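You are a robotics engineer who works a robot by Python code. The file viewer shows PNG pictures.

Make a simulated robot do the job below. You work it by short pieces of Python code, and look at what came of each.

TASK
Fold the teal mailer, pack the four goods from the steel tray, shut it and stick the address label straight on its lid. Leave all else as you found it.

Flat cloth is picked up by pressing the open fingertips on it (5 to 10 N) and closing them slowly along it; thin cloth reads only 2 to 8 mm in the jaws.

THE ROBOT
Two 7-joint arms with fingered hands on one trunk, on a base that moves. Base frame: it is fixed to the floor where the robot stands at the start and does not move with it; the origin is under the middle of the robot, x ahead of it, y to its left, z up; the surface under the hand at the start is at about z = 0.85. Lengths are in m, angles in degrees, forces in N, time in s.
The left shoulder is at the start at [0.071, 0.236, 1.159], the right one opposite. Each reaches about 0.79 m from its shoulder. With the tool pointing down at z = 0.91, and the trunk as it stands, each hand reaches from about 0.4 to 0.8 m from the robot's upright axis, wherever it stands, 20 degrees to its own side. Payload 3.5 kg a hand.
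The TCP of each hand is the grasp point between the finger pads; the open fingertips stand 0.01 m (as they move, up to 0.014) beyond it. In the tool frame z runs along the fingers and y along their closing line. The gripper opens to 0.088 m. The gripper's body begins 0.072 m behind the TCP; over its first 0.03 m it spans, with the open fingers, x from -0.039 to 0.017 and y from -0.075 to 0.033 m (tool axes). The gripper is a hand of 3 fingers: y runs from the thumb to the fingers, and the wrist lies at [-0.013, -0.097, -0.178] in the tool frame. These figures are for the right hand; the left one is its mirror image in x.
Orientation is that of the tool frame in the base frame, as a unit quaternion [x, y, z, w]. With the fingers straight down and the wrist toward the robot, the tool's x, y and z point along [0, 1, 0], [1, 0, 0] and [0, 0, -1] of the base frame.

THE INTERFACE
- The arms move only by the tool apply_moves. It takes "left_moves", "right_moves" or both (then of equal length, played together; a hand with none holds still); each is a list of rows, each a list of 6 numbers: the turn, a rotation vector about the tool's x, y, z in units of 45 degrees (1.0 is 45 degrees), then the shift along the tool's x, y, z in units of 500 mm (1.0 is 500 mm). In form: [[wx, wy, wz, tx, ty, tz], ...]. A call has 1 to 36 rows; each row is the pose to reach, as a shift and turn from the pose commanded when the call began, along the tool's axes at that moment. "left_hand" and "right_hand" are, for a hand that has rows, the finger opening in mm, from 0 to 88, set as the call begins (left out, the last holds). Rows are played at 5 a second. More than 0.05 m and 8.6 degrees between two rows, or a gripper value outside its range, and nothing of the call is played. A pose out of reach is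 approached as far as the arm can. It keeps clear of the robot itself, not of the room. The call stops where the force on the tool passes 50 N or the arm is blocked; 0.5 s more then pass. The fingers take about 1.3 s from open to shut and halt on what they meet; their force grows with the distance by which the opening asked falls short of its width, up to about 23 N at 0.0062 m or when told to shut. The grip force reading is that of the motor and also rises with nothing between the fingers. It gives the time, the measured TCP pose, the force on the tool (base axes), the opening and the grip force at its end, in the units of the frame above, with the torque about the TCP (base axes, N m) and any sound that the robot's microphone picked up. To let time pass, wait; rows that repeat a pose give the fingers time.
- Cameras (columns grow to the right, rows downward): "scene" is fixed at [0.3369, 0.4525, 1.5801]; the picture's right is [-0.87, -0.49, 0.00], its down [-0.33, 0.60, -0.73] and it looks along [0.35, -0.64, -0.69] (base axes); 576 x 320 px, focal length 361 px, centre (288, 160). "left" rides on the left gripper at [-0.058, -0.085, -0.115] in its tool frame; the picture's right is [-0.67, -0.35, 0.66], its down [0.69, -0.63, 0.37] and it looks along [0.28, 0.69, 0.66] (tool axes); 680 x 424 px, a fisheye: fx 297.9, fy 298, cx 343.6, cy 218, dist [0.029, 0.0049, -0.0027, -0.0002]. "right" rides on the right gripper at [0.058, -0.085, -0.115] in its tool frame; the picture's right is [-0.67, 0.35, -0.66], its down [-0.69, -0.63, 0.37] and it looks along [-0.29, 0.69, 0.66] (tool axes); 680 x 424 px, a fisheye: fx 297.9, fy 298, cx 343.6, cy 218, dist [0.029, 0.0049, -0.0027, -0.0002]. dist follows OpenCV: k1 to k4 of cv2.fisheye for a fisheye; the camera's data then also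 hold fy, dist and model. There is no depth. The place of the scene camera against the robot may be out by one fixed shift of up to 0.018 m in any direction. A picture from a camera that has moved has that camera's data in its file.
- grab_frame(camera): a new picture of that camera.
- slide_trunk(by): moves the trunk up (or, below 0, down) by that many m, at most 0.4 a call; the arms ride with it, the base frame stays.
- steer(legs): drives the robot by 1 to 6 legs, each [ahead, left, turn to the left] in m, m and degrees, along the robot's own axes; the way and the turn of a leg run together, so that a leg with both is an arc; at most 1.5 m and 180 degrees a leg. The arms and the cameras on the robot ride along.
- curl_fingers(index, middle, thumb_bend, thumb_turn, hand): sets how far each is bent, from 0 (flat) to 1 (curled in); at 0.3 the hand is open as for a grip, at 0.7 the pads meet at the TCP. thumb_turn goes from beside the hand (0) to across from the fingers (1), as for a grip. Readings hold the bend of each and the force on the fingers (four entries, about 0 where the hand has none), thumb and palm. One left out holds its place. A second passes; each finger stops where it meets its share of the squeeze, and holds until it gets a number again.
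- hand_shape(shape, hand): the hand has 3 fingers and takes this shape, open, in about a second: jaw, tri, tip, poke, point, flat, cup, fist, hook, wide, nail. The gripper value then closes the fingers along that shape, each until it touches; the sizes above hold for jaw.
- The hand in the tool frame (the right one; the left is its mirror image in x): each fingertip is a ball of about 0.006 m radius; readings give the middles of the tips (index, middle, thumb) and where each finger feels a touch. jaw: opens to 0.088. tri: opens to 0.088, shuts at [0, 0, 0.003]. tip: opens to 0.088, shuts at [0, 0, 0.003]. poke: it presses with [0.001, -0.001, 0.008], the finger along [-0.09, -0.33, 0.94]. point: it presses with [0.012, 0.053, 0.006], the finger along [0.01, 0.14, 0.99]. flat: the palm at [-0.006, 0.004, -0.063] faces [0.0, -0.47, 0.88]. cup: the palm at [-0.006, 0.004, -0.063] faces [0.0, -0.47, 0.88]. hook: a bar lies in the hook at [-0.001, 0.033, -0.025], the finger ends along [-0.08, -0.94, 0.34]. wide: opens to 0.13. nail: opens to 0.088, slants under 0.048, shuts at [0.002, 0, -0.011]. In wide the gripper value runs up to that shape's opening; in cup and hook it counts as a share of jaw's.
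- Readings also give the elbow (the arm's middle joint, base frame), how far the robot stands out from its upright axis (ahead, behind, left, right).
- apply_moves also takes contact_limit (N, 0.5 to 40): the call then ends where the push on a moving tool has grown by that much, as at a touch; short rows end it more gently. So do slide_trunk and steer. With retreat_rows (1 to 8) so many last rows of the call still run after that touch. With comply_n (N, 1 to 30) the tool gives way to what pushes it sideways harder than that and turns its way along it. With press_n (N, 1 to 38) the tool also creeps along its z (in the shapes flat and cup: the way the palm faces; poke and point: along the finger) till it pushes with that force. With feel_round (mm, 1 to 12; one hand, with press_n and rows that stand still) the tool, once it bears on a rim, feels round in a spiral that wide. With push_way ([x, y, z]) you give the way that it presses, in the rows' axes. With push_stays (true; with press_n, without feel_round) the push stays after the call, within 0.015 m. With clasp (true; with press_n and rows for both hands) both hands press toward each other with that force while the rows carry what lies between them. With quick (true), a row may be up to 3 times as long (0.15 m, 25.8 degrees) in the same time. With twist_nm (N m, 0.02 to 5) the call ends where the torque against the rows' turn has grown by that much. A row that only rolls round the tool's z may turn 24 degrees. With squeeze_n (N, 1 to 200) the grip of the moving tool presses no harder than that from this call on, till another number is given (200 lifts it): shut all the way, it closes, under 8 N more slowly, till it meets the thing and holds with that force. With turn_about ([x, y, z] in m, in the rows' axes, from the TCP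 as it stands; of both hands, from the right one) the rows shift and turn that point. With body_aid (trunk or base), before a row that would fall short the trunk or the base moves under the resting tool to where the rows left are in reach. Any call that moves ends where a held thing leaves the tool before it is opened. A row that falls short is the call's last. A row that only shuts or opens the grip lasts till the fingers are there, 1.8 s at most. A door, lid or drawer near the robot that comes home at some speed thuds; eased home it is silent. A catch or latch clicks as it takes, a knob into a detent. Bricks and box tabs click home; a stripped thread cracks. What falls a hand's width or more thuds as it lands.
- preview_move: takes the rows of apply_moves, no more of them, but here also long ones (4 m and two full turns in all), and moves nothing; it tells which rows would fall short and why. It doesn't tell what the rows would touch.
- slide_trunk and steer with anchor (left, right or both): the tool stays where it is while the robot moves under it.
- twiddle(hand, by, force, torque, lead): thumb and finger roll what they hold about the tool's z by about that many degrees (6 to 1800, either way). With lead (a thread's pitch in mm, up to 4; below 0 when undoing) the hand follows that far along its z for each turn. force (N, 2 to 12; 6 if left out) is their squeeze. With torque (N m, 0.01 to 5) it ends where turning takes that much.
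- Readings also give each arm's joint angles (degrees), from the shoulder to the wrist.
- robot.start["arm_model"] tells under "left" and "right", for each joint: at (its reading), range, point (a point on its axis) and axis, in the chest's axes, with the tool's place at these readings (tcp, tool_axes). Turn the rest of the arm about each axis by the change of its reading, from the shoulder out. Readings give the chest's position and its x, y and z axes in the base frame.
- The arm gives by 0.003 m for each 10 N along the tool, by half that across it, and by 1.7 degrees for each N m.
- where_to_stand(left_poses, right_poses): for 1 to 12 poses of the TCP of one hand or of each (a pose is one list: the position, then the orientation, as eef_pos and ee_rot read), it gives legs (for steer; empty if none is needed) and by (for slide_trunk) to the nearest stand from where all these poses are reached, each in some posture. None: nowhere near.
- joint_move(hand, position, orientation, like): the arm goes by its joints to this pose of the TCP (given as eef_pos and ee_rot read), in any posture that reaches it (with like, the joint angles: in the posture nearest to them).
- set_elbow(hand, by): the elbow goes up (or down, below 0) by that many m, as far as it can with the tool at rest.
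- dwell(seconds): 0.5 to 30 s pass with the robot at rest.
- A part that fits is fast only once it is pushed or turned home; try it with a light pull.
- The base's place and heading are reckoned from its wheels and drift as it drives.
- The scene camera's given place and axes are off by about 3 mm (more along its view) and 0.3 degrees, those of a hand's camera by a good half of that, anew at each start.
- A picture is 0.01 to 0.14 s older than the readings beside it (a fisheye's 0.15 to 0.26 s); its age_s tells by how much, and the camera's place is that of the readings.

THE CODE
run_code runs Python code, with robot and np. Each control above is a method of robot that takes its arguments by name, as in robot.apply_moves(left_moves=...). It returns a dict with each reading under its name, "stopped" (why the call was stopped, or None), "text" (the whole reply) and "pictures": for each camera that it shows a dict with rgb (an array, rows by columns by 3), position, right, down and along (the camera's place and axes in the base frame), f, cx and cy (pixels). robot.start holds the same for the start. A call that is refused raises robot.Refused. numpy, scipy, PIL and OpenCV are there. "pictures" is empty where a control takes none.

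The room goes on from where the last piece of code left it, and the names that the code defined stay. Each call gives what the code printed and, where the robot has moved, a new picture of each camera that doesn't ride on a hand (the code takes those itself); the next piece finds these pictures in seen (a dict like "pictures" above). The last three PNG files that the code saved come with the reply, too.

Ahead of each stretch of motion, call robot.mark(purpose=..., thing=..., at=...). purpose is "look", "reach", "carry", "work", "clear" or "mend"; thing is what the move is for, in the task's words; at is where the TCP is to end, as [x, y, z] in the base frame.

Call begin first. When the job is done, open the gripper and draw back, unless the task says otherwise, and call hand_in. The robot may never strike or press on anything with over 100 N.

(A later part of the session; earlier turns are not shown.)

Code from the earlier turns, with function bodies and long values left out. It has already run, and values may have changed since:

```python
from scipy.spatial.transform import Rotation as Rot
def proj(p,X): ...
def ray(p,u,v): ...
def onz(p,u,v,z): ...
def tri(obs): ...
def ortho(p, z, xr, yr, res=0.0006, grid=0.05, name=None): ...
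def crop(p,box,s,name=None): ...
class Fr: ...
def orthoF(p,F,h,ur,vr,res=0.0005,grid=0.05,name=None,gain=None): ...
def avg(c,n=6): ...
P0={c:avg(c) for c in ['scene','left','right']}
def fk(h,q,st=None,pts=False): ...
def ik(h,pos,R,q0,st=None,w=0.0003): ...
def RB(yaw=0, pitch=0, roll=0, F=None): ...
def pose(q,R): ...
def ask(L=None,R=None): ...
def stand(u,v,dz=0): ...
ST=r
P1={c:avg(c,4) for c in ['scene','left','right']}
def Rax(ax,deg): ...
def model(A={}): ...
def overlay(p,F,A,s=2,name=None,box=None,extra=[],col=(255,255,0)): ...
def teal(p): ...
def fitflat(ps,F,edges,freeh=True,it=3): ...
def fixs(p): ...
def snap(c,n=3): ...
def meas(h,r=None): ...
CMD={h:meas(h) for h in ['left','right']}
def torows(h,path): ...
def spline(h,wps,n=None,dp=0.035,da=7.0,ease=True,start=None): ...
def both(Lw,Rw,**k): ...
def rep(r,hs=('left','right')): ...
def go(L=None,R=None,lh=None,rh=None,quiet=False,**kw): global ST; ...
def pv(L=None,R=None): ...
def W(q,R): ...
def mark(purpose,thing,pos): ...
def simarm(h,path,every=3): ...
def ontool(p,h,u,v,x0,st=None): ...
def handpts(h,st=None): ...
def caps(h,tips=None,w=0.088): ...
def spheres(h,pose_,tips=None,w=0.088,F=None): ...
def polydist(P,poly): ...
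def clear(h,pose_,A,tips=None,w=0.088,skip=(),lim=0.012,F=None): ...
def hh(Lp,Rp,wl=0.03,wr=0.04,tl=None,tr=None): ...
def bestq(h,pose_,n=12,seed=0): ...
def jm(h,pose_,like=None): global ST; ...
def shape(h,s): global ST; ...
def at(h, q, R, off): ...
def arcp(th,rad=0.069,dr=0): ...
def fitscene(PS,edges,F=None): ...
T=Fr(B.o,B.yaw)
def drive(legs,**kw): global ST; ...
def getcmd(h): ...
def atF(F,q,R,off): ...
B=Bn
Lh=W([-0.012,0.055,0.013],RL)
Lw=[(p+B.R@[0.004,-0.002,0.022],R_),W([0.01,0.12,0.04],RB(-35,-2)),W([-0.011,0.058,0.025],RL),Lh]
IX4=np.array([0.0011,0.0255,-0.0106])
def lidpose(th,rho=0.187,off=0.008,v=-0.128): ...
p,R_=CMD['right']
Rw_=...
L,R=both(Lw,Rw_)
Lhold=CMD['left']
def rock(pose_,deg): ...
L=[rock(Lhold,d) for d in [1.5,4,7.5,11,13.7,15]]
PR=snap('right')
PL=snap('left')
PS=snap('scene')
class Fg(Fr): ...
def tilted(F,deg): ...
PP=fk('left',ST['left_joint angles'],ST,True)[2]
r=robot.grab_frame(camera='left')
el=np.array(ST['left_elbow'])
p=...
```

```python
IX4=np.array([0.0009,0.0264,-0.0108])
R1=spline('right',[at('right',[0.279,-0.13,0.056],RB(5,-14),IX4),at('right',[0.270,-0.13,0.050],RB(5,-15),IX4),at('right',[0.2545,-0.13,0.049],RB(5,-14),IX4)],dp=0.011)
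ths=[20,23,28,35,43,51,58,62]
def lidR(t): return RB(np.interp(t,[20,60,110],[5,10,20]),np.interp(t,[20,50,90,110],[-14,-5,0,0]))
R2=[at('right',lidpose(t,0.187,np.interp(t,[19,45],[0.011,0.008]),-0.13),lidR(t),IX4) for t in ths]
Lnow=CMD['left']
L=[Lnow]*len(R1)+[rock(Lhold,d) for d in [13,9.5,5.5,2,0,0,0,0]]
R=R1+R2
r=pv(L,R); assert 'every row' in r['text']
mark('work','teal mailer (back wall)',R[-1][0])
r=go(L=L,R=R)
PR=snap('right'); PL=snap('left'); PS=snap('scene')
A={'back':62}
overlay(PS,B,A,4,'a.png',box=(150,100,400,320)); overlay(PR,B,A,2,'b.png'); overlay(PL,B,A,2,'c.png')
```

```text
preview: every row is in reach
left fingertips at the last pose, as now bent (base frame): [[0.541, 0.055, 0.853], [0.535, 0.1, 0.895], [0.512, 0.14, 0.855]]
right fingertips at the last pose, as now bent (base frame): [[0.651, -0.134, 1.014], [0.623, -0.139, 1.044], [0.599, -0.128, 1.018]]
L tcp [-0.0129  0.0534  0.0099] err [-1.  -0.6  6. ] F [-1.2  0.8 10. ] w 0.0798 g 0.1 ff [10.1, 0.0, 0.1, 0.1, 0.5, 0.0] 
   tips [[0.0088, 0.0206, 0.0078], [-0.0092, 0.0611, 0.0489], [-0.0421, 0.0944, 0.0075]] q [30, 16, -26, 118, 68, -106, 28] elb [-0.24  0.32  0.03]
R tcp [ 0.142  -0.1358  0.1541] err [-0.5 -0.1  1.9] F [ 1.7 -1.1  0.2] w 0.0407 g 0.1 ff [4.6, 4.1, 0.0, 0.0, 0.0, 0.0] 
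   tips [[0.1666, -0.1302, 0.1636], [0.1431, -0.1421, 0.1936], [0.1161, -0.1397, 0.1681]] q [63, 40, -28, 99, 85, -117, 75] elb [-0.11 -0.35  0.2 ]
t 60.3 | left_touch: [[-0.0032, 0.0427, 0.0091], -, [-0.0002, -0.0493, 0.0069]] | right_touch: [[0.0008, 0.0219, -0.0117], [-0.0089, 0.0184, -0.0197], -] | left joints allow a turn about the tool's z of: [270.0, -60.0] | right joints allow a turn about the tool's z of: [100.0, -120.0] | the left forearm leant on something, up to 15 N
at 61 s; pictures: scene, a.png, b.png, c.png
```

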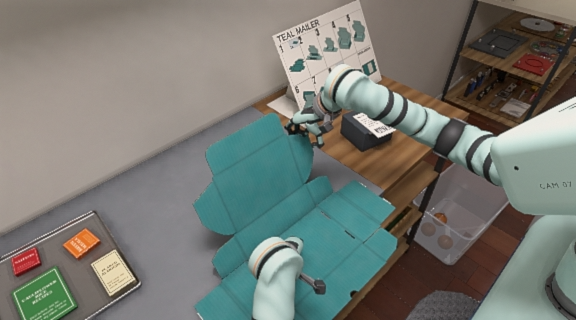

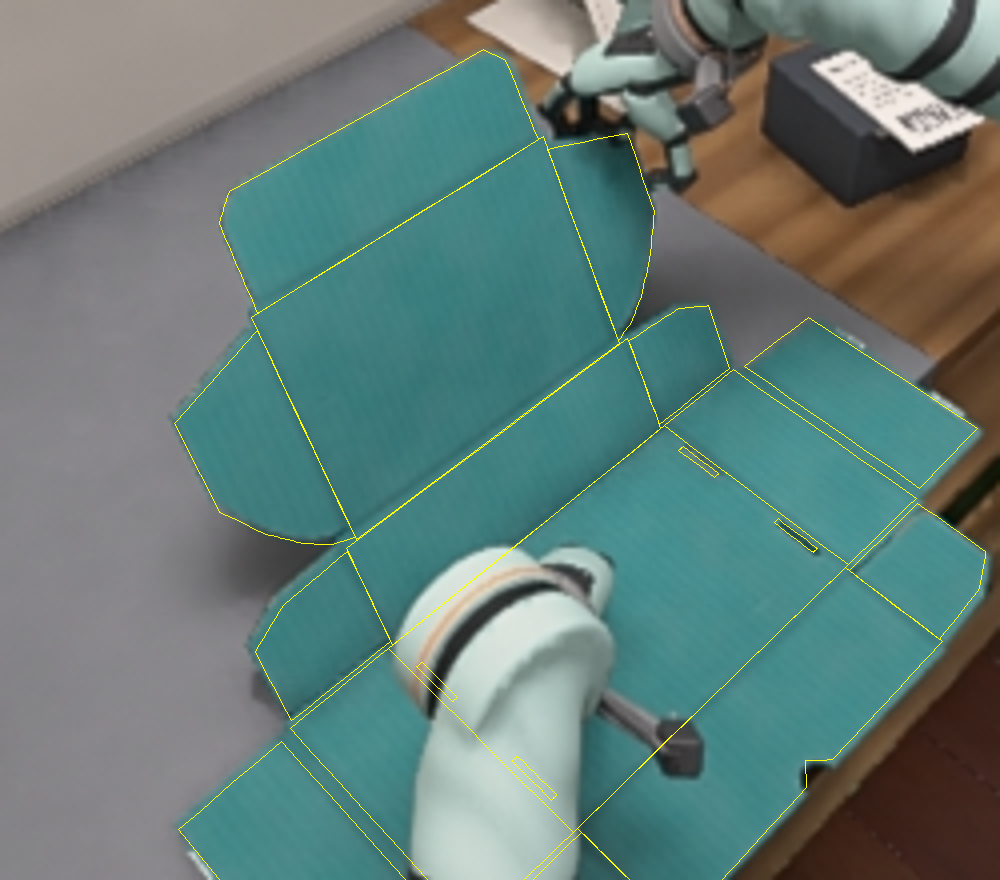

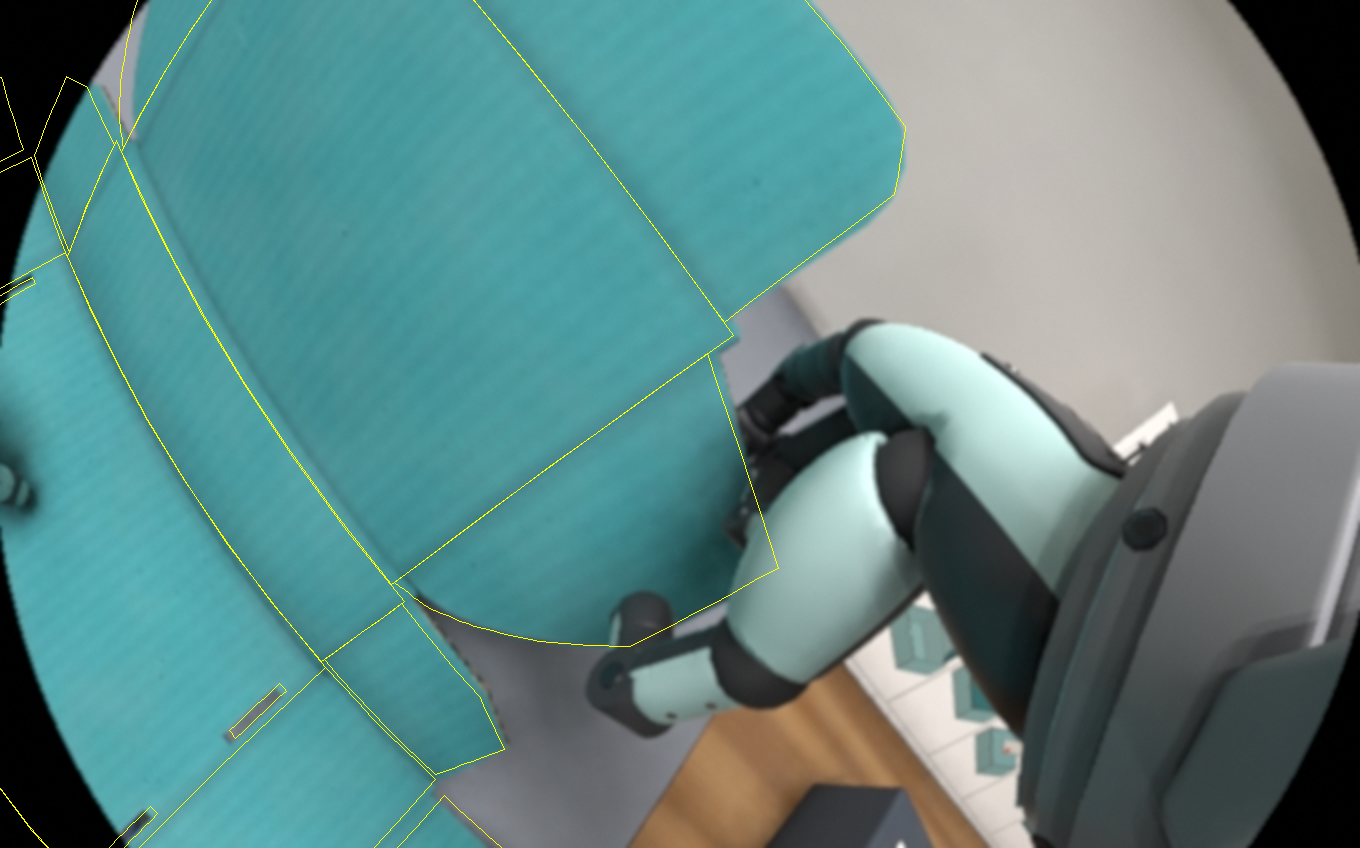

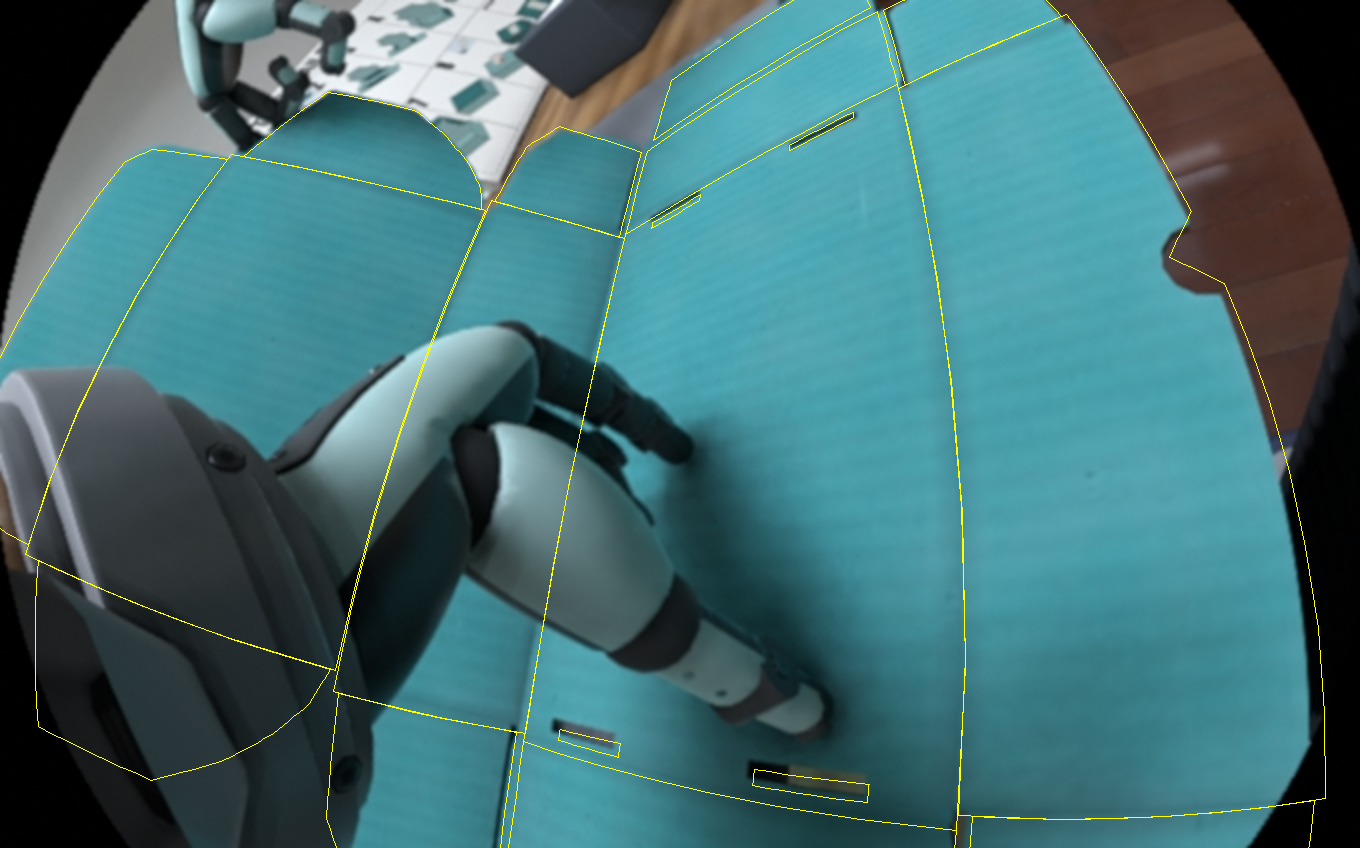

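```python
print(ST['left_bend'],ST['left_fingertips'],ST['right_ft_torque'],ST['left_ft_torque'])
for a in [100,105,110,115,120]:
    print(a,clear('left',meas('left'),{'back':a,'lid':6},tips=ST['left_fingertips'],skip=('base','sL'),lim=0.025))
ths=[64,70,77,84,91,98,104,109,113,116,120]
R=[at('right',lidpose(t,0.191,0.008,-0.13),lidR(t),IX4) for t in ths]
pv(R=R); simarm('right',R,2)
```

```text
[0.39, 0.93, 0.3, 0.97] [[-0.0009, 0.0392, 0.0035], [0.0074, -0.0028, -0.0391], [-0.0006, -0.0504, 0.0006]] [-0.05, 0.04, -0.04] [-0.37, -0.07, -0.02]
100 {}
105 {'lid/flange': 20, 'lid/wrist': 17, 'tuck/wrist': 19, 'flL/flange': 20, 'flL/wrist': 11}
110 {'lid/f1a': 19, 'lid/palm': 19, 'lid/flange': 6, 'lid/wrist': 2, 'tuck/flange': 19, 'tuck/wrist': 4, 'flL/flange': 6, 'flL/wrist': -5}
115 {'back/f1a': 23, 'back/f1b': 25, 'lid/f1a': 10, 'lid/f1b': 24, 'lid/palm': 9, 'lid/flange': -9, 'lid/wrist': -10, 'tuck/flange': 5, 'tuck/wrist': -9, 'flL/palm': 16, 'flL/flange': -9, 'flL/wrist': -18}
120 {'back/f1a': 18, 'back/f1b': 19, 'lid/f0a': 18, 'lid/f0b': 24, 'lid/f1a': 1, 'lid/f1b': 17, 'lid/tha': 22, 'lid/palm': -2, 'lid/flange': -23, 'lid/wrist': -18, 'tuck/flange': -6, 'tuck/wrist': -16, 'flL/palm': 5, 'flL/flange': -25, 'flL/wrist': -26}
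preview: every row is in reach
right fingertips at the last pose, as now bent (base frame): [[0.475, -0.083, 1.021], [0.447, -0.093, 1.05], [0.422, -0.085, 1.023]]
0 [  63.   41.  -27.   99.   85. -117.   74.] 0.0 0.0 elbow [-0.11 -0.35  0.2 ] wrist [ 0.06 -0.16  0.34]
2 [  61.   45.  -27.  110.   91. -119.   80.] 0.0 0.0 elbow [-0.13 -0.37  0.21] wrist [ 0.01 -0.17  0.35]
4 [  58.   50.  -25.  122.   95. -120.   85.] 0.0 0.0 elbow [-0.14 -0.4   0.21] wrist [-0.04 -0.18  0.36]
6 [  55.   54.  -24.  131.   99. -120.   89.] 0.0 0.0 elbow [-0.16 -0.42  0.21] wrist [-0.08 -0.18  0.35]
8 [  52.   57.  -24.  137.  100. -120.   92.] 0.0 0.0 elbow [-0.17 -0.43  0.21] wrist [-0.1  -0.18  0.35]
10 [  50.   58.  -24.  142.   99. -120.   95.] 0.0 0.0 elbow [-0.18 -0.43  0.21] wrist [-0.13 -0.19  0.34]
at 64 s; pictures: scene
```

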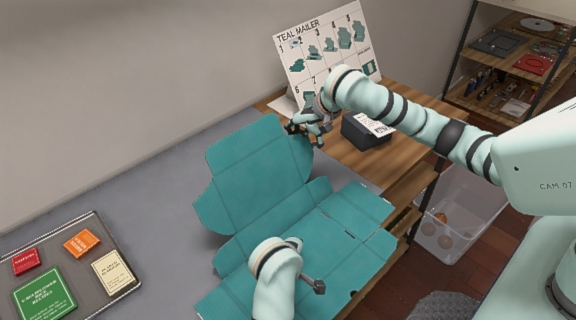

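```python
ths=[65,71,79,87,94,100,104.5,107]
R=[at('right',lidpose(t,0.191,0.008,-0.13),lidR(t),IX4) for t in ths]
mark('work','teal mailer (back wall)',R[-1][0])
r=go(R=R); rep(r,['left'])
PR=snap('right',1); PL=snap('left',1); PS=snap('scene',1)
A={'back':103,'lid':6}
overlay(PS,B,A,4,'a.png',box=(150,100,400,320)); overlay(PR,B,A,2,'b.png'); overlay(PL,B,A,2,'c.png')
```

```text
R tcp [ 0.0026 -0.1407  0.177 ] err [ 1.4 -1.   2.8] F [1.2 0.  0.6] w 0.0415 g 0.1 ff [1.2, 0.0, 0.0, 0.0, 0.0, 0.0] 
   tips [[0.0266, -0.1309, 0.1881], [0.0025, -0.1487, 0.2167], [-0.0231, -0.1489, 0.1894]] q [54, 54, -24, 133, 101, -122, 91] elb [-0.16 -0.42  0.21]
t 65.8 | left_touch: [[-0.0025, 0.0429, 0.0091], -, [-0.0003, -0.0508, 0.0066]] | right_touch: [[0.0032, 0.022, -0.0065], -, -] | right joints allow a turn about the tool's z of: [50.0, -110.0]
L tcp [-0.013   0.0534  0.0095] err [-1.1 -0.6  5.6] F [-2.2  2.4 12.1] w 0.0764 g 0.0 ff [10.0, 0.0, 0.0, 0.0, 1.6, 0.1] 
   tips [[0.0087, 0.0206, 0.0072], [-0.0092, 0.0609, 0.0485], [-0.0422, 0.0944, 0.0074]] q [30, 16, -26, 118, 69, -106, 28] elb [-0.24  0.32  0.04]
t 65.8 | left_touch: [[-0.0025, 0.0429, 0.0091], -, [-0.0003, -0.0508, 0.0066]] | right_touch: [[0.0032, 0.022, -0.0065], -, -] | right joints allow a turn about the tool's z of: [50.0, -110.0]
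at 66 s; pictures: scene, a.png, b.png, c.png
```

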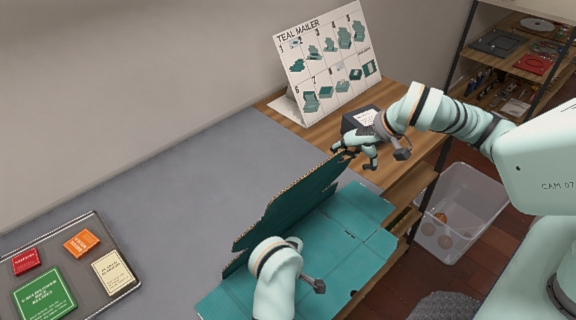

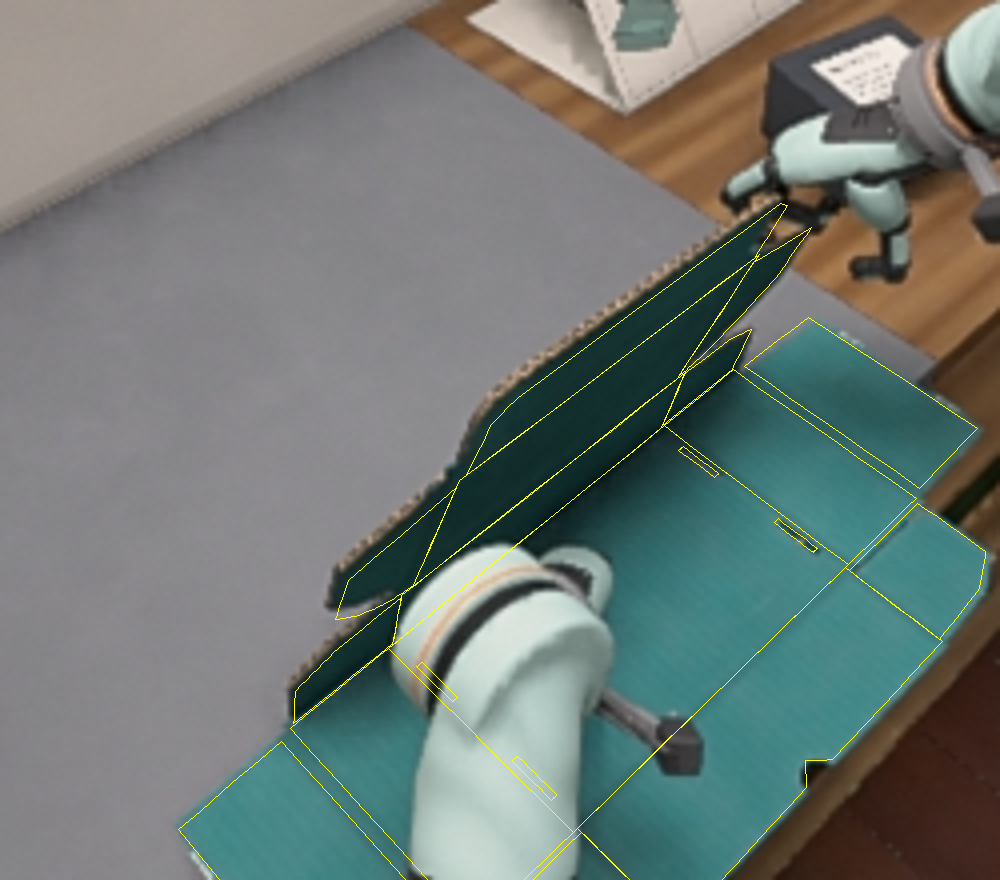

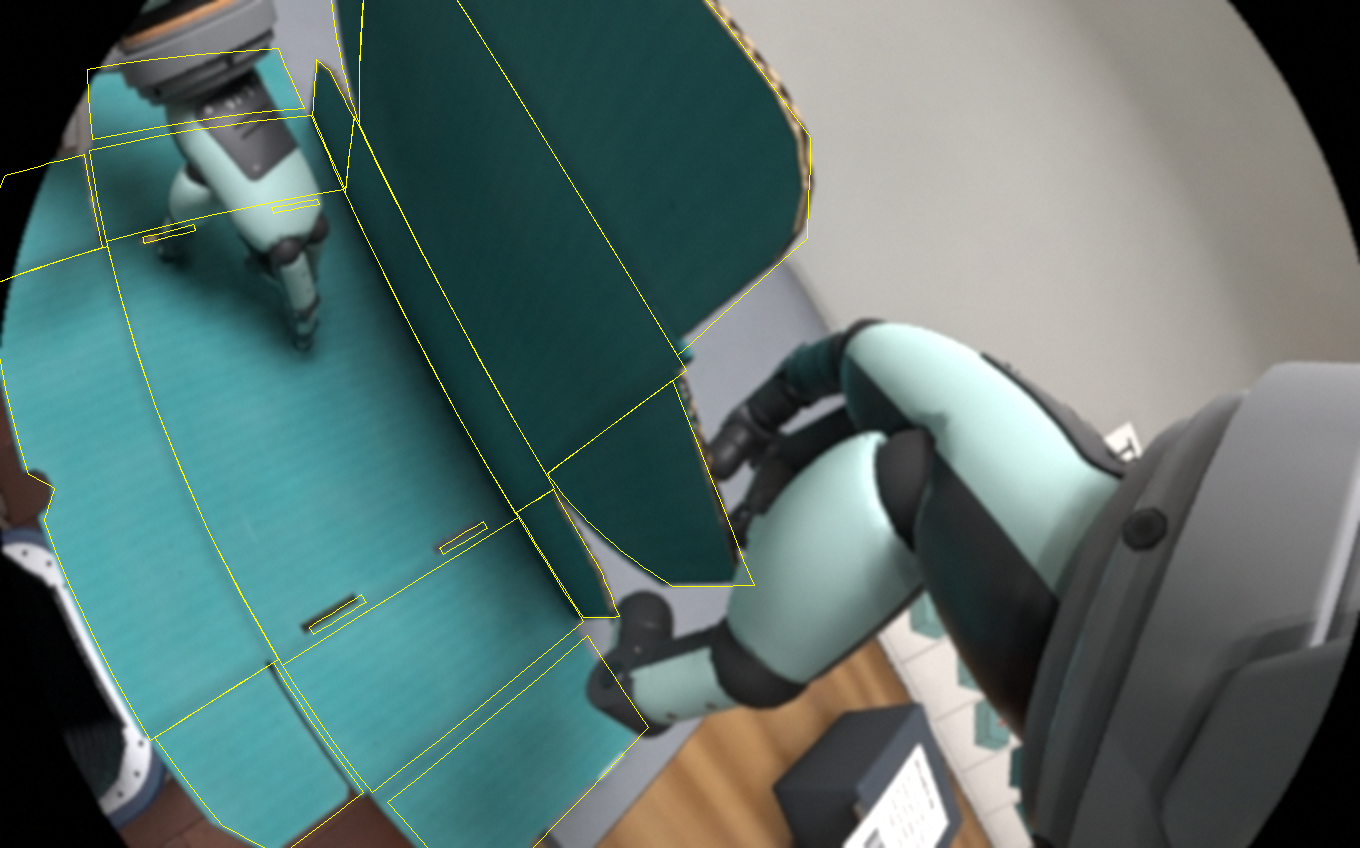

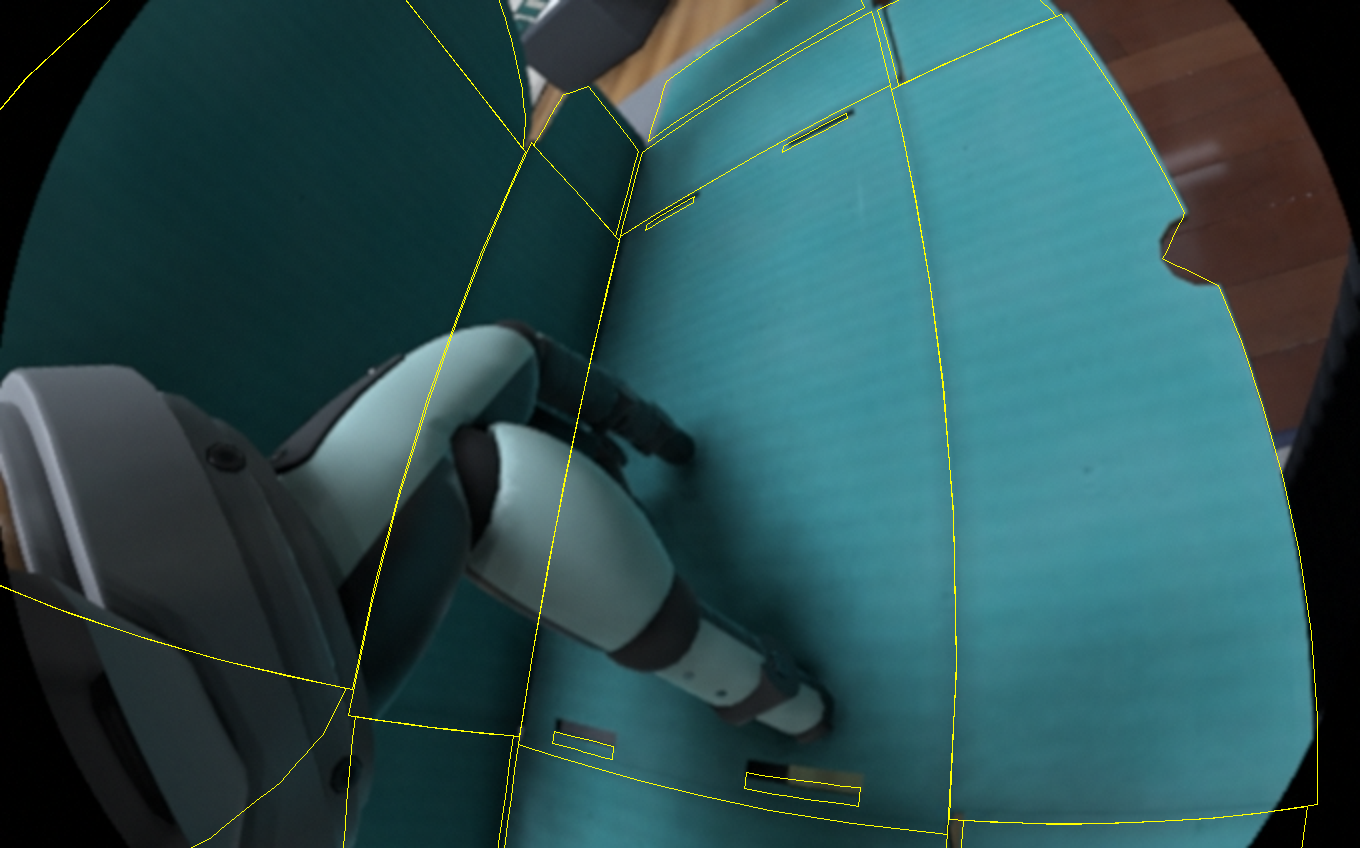

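```python
ths=[104,98,91,85,82]
R=[at('right',lidpose(t,0.191,0.008,-0.132),lidR(t),IX4) for t in ths]
mark('clear','teal mailer (back wall)',R[-1][0])
r=go(R=R); rep(r,['left'])
PR=snap('right',2); PL=snap('left',2); PS=snap('scene',2)
A={'back':90,'lid':0}
overlay(PS,B,A,4,'a.png',box=(150,100,400,320)); overlay(PR,B,A,2,'b.png'); overlay(PL,B,A,2,'c.png')
```

```text
R tcp [ 0.0834 -0.1398  0.1779] err [ 0.5 -0.3  0.2] F [ 0.9 -0.4 -0.3] w 0.0416 g 0.0 ff [0.6, 0.0, 0.0, 0.1, 0.0, 0.0] 
   tips [[0.109, -0.1332, 0.1888], [0.0835, -0.1478, 0.2176], [0.0574, -0.1458, 0.1908]] q [60, 47, -26, 114, 94, -121, 82] elb [-0.13 -0.38  0.21]
t 68.7 | left_touch: [[-0.0029, 0.0439, 0.0091], -, [0.0011, -0.0516, 0.0069]] | right_touch: [[0.0029, 0.0206, -0.0108], -, -] | right joints allow a turn about the tool's z of: [110.0, -110.0]
L tcp [-0.0138  0.0532  0.008 ] err [-1.9 -0.8  4.1] F [-2.9  1.8 11. ] w 0.0711 g 0.1 ff [7.0, 0.0, 0.0, 0.1, 4.3, 0.0] 
   tips [[0.0088, 0.0208, 0.0062], [-0.0097, 0.0605, 0.047], [-0.0417, 0.0916, 0.0056]] q [30, 16, -26, 118, 69, -107, 28] elb [-0.23  0.32  0.04]
t 68.7 | left_touch: [[-0.0029, 0.0439, 0.0091], -, [0.0011, -0.0516, 0.0069]] | right_touch: [[0.0029, 0.0206, -0.0108], -, -] | right joints allow a turn about the tool's z of: [110.0, -110.0]
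at 70 s; pictures: scene, a.png, b.png, c.png
```

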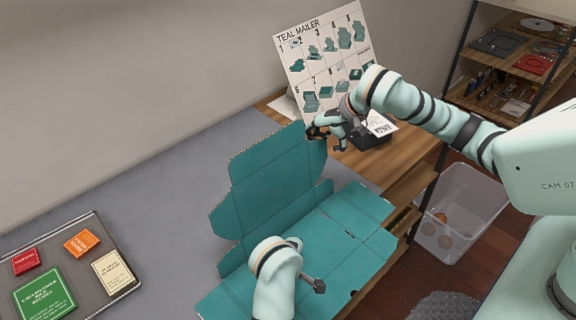

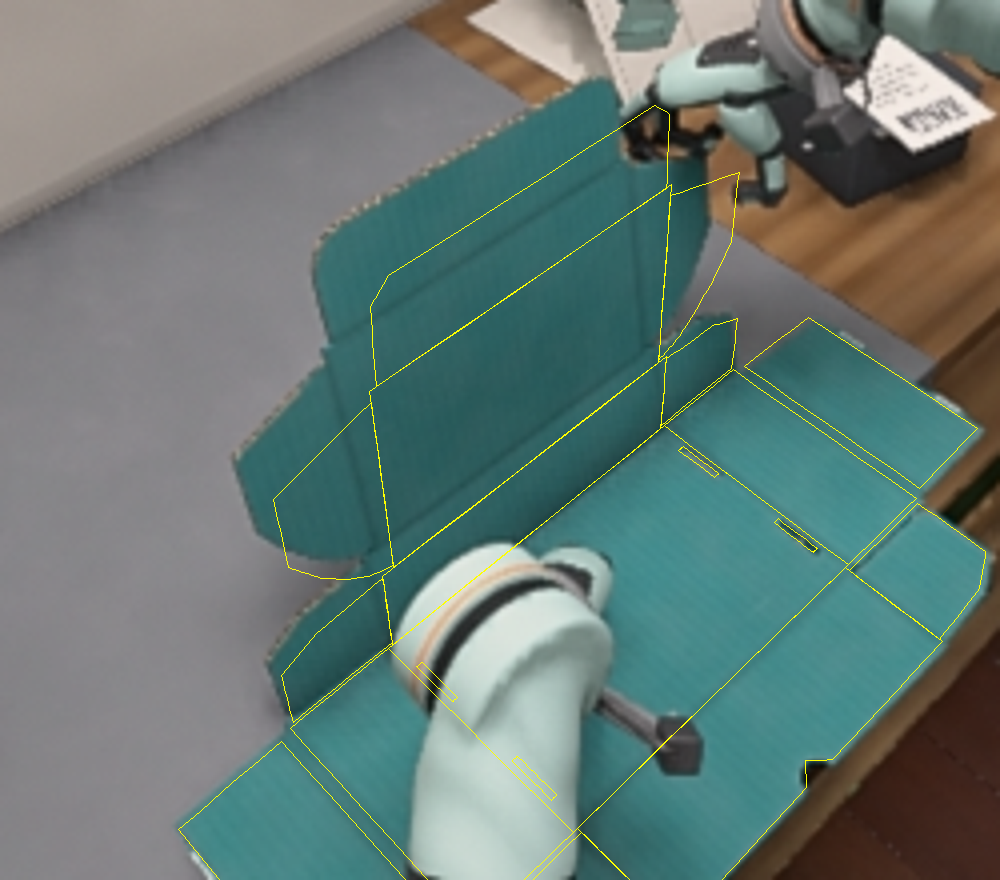

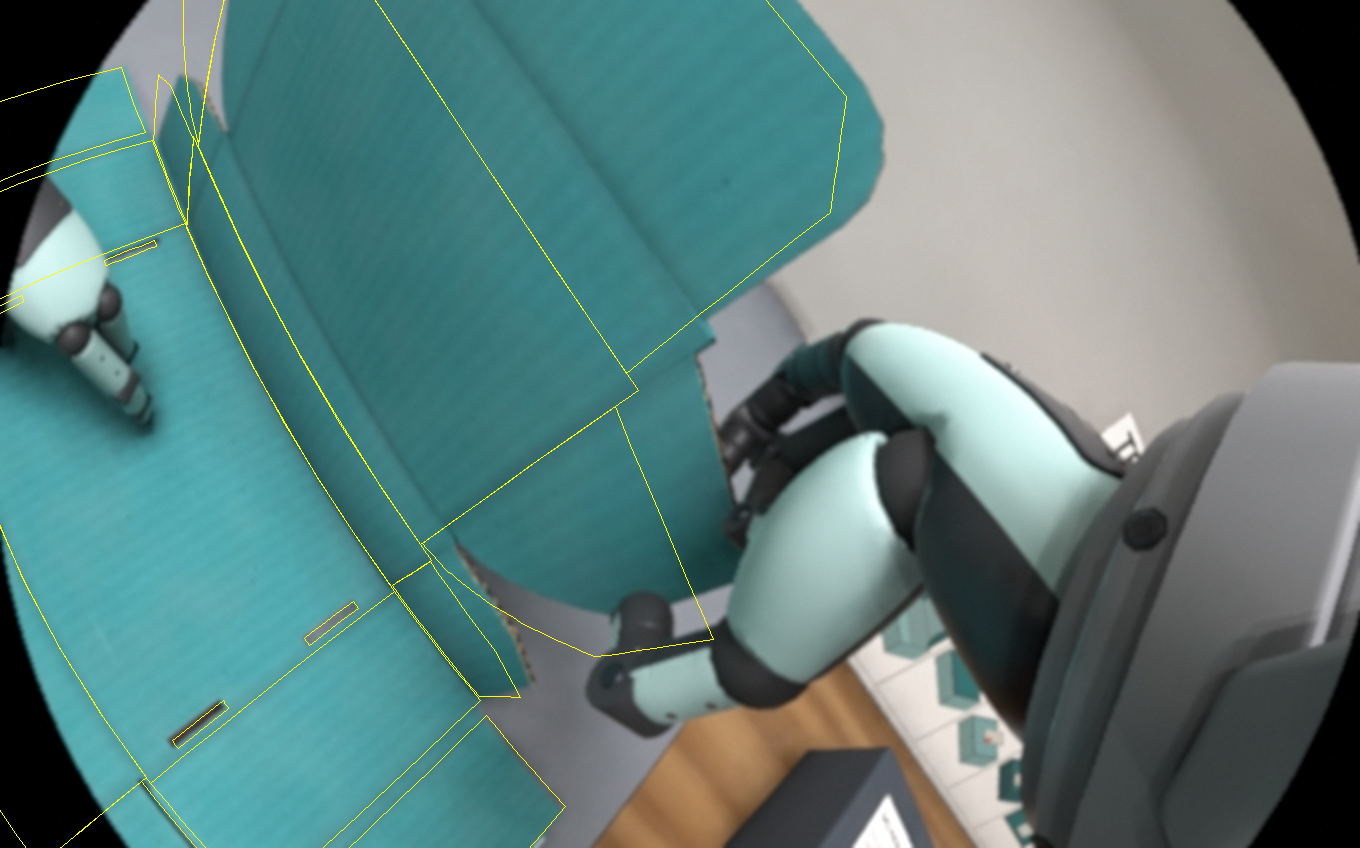

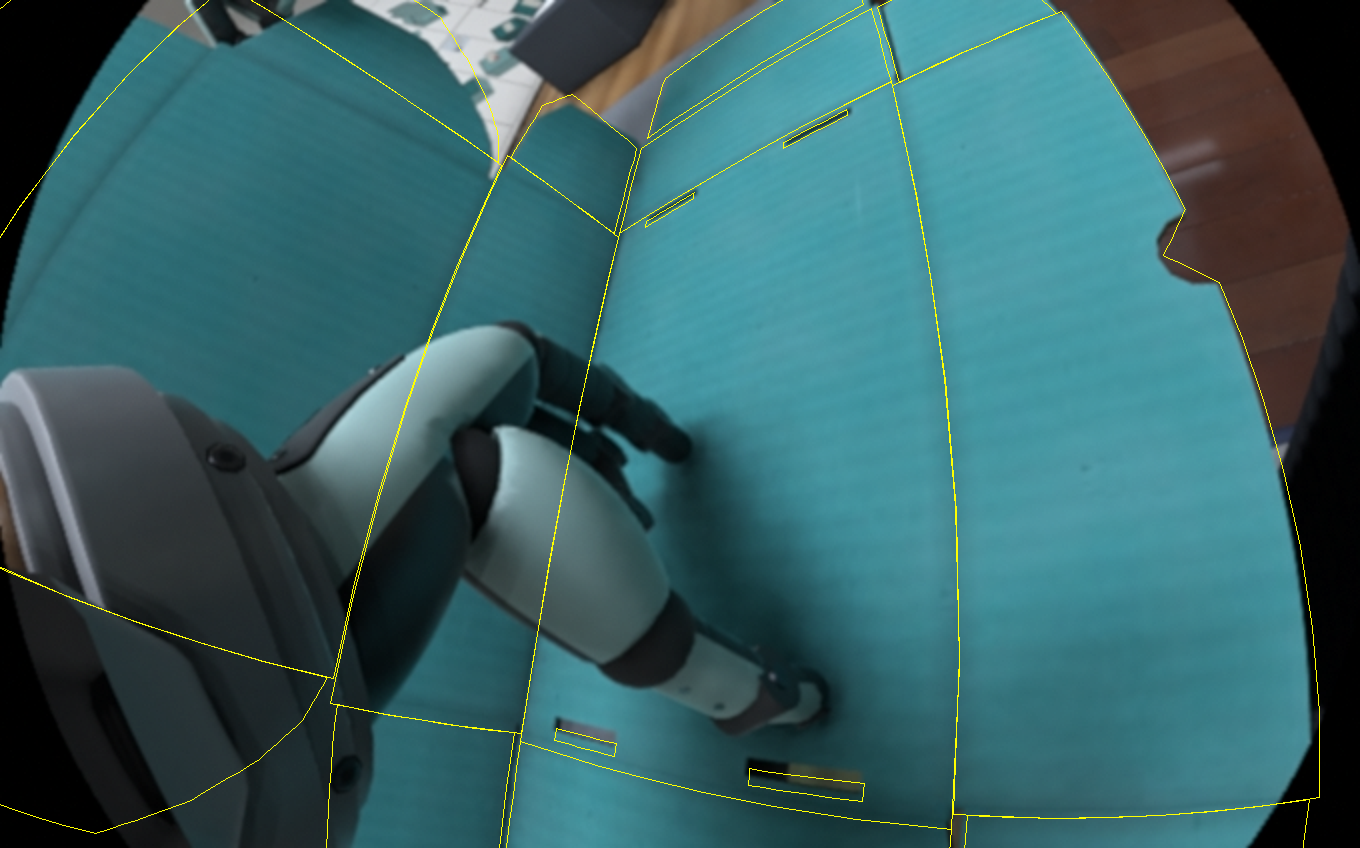

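```python
ths=[78,71,64,58,54]
R=[at('right',lidpose(t,0.190,0.008,-0.132),lidR(t),IX4) for t in ths]
mark('clear','teal mailer (back wall)',R[-1][0])
r=go(R=R); rep(r,['left'])
PR=snap('right',2); PL=snap('left',2); PS=snap('scene',2)
A={'back':60,'lid':0}
overlay(PS,B,A,4,'a.png',box=(150,100,400,320)); overlay(PR,B,A,2,'b.png'); overlay(PL,B,A,2,'c.png')
```

```text
R tcp [ 0.1653 -0.1367  0.1412] err [-0.2  0.5  0.9] F [ 0.5 -0.7 -0.2] w 0.0416 g 0.0 ff [0.4, 0.0, 0.0, 0.1, 0.0, 0.0] 
   tips [[0.1912, -0.1318, 0.1495], [0.167, -0.1441, 0.181], [0.1396, -0.1401, 0.1557]] q [64, 38, -28, 92, 81, -114, 71] elb [-0.11 -0.34  0.2 ]
t 71.1 | left_touch: [[-0.0027, 0.0451, 0.0094], -, [0.0005, -0.0509, 0.0074]] | right_touch: [[0.0015, 0.0217, -0.0135], -, -] | right joints allow a turn about the tool's z of: [100.0, -100.0]
L tcp [-0.0134  0.0534  0.008 ] err [-1.6 -0.6  4.1] F [-1.1  2.2 10.6] w 0.0705 g 0.1 ff [6.6, 0.0, 0.0, 0.1, 4.0, 0.0] 
   tips [[0.0075, 0.0193, 0.005], [-0.0094, 0.0607, 0.047], [-0.0431, 0.0909, 0.0069]] q [30, 17, -26, 118, 69, -107, 29] elb [-0.23  0.32  0.03]
t 71.1 | left_touch: [[-0.0027, 0.0451, 0.0094], -, [0.0005, -0.0509, 0.0074]] | right_touch: [[0.0015, 0.0217, -0.0135], -, -] | right joints allow a turn about the tool's z of: [100.0, -100.0]
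at 72 s; pictures: scene, a.png, b.png, c.png
```

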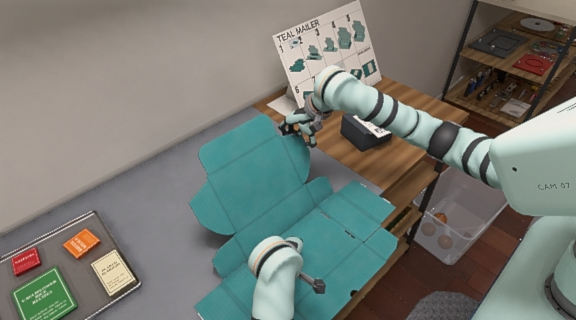

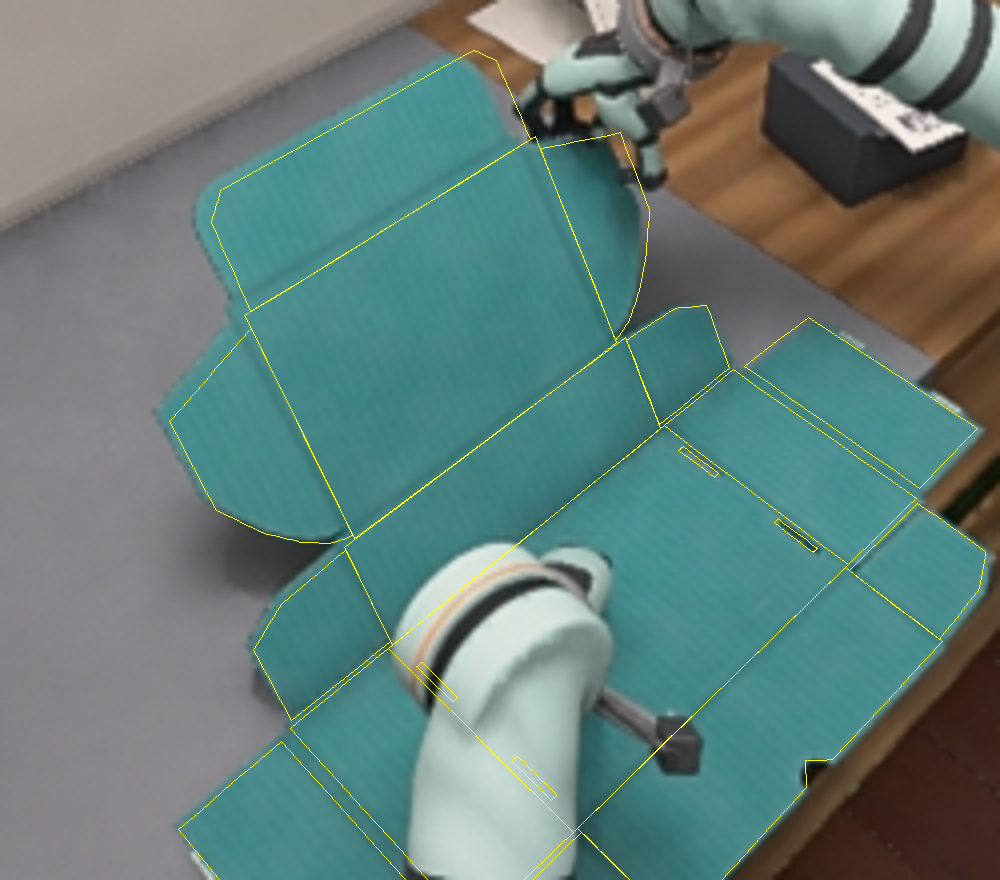

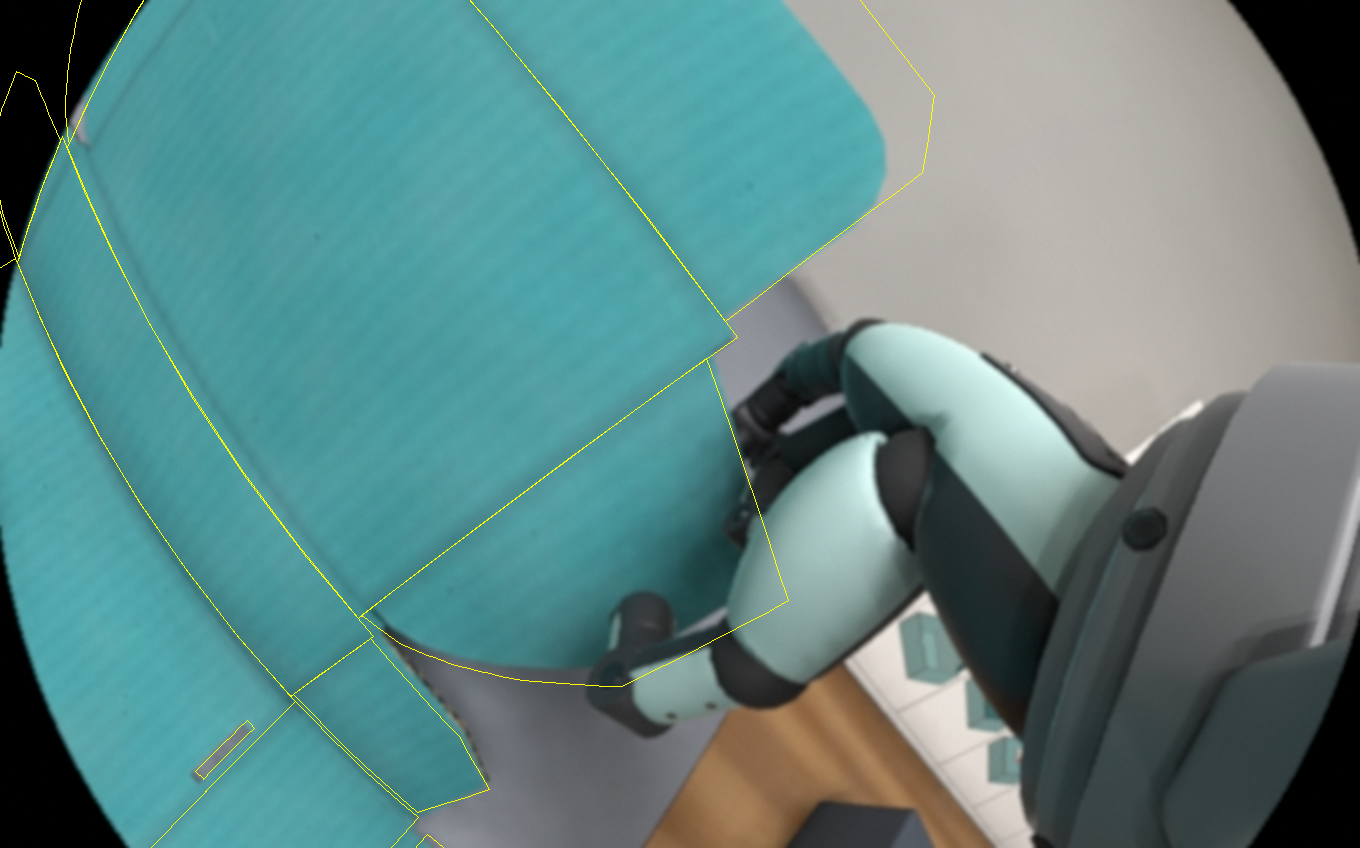

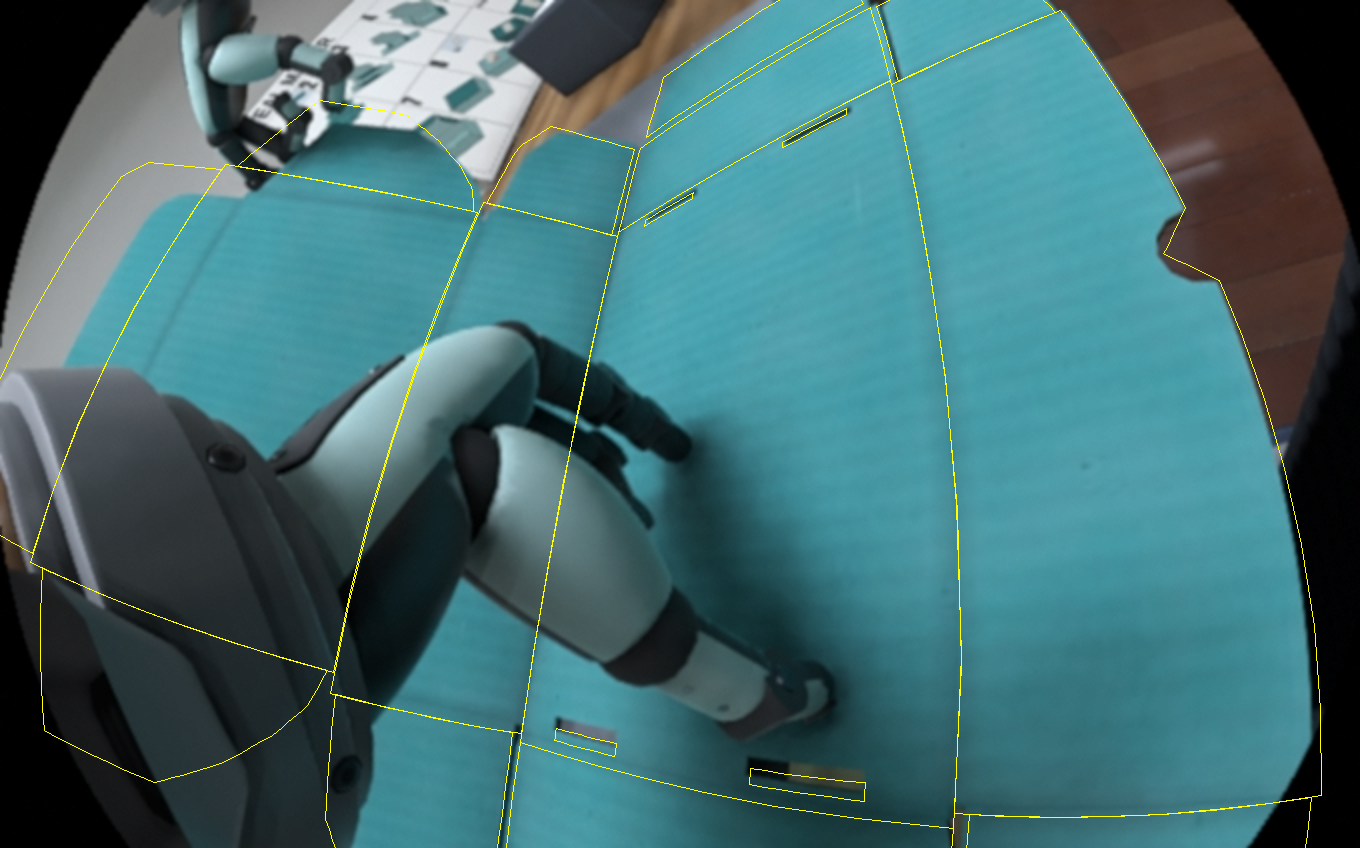

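```python
for i in range(3):
    r=robot.dwell(seconds=1.5); ST=r
    print(r['time'],r['right_finger forces'],np.round(np.array(r['right_mean force'])@B.R,2) if 'right_mean force' in r else r['right_force'],r['left_finger forces'],r.get('right_touch'),r['right_ft_torque'])
PR=snap('right',3); PL=snap('left',3); PS=snap('scene',3)
A={'back':54,'lid':0}
overlay(PS,B,A,4,'a.png',box=(150,100,400,320)); overlay(PR,B,A,2,'b.png'); overlay(PL,B,A,2,'c.png')
```

```text
75.4 [0.2, 0.0, 0.0, 0.0, 0.1, 0.0] [ 0.08 -0.09 -0.5 ] [8.0, 0.0, 0.0, 0.1, 3.9, 0.1] [[0.0011, 0.0215, -0.0128], None, None] [0.0, 0.0, -0.01]
77.0 [0.4, 0.0, 0.0, 0.0, 0.0, 0.0] [ 0.14  0.02 -0.35] [6.9, 0.1, 0.0, 0.1, 5.6, 0.0] None [0.01, 0.02, 0.01]
78.6 [0.2, 0.0, 0.0, 0.1, 0.0, 0.1] [ 0.13 -0.06 -0.24] [6.3, 0.0, 0.1, 0.0, 4.8, 0.0] None [0.0, -0.04, 0.01]
at 80 s; pictures: scene, a.png, b.png, c.png
```

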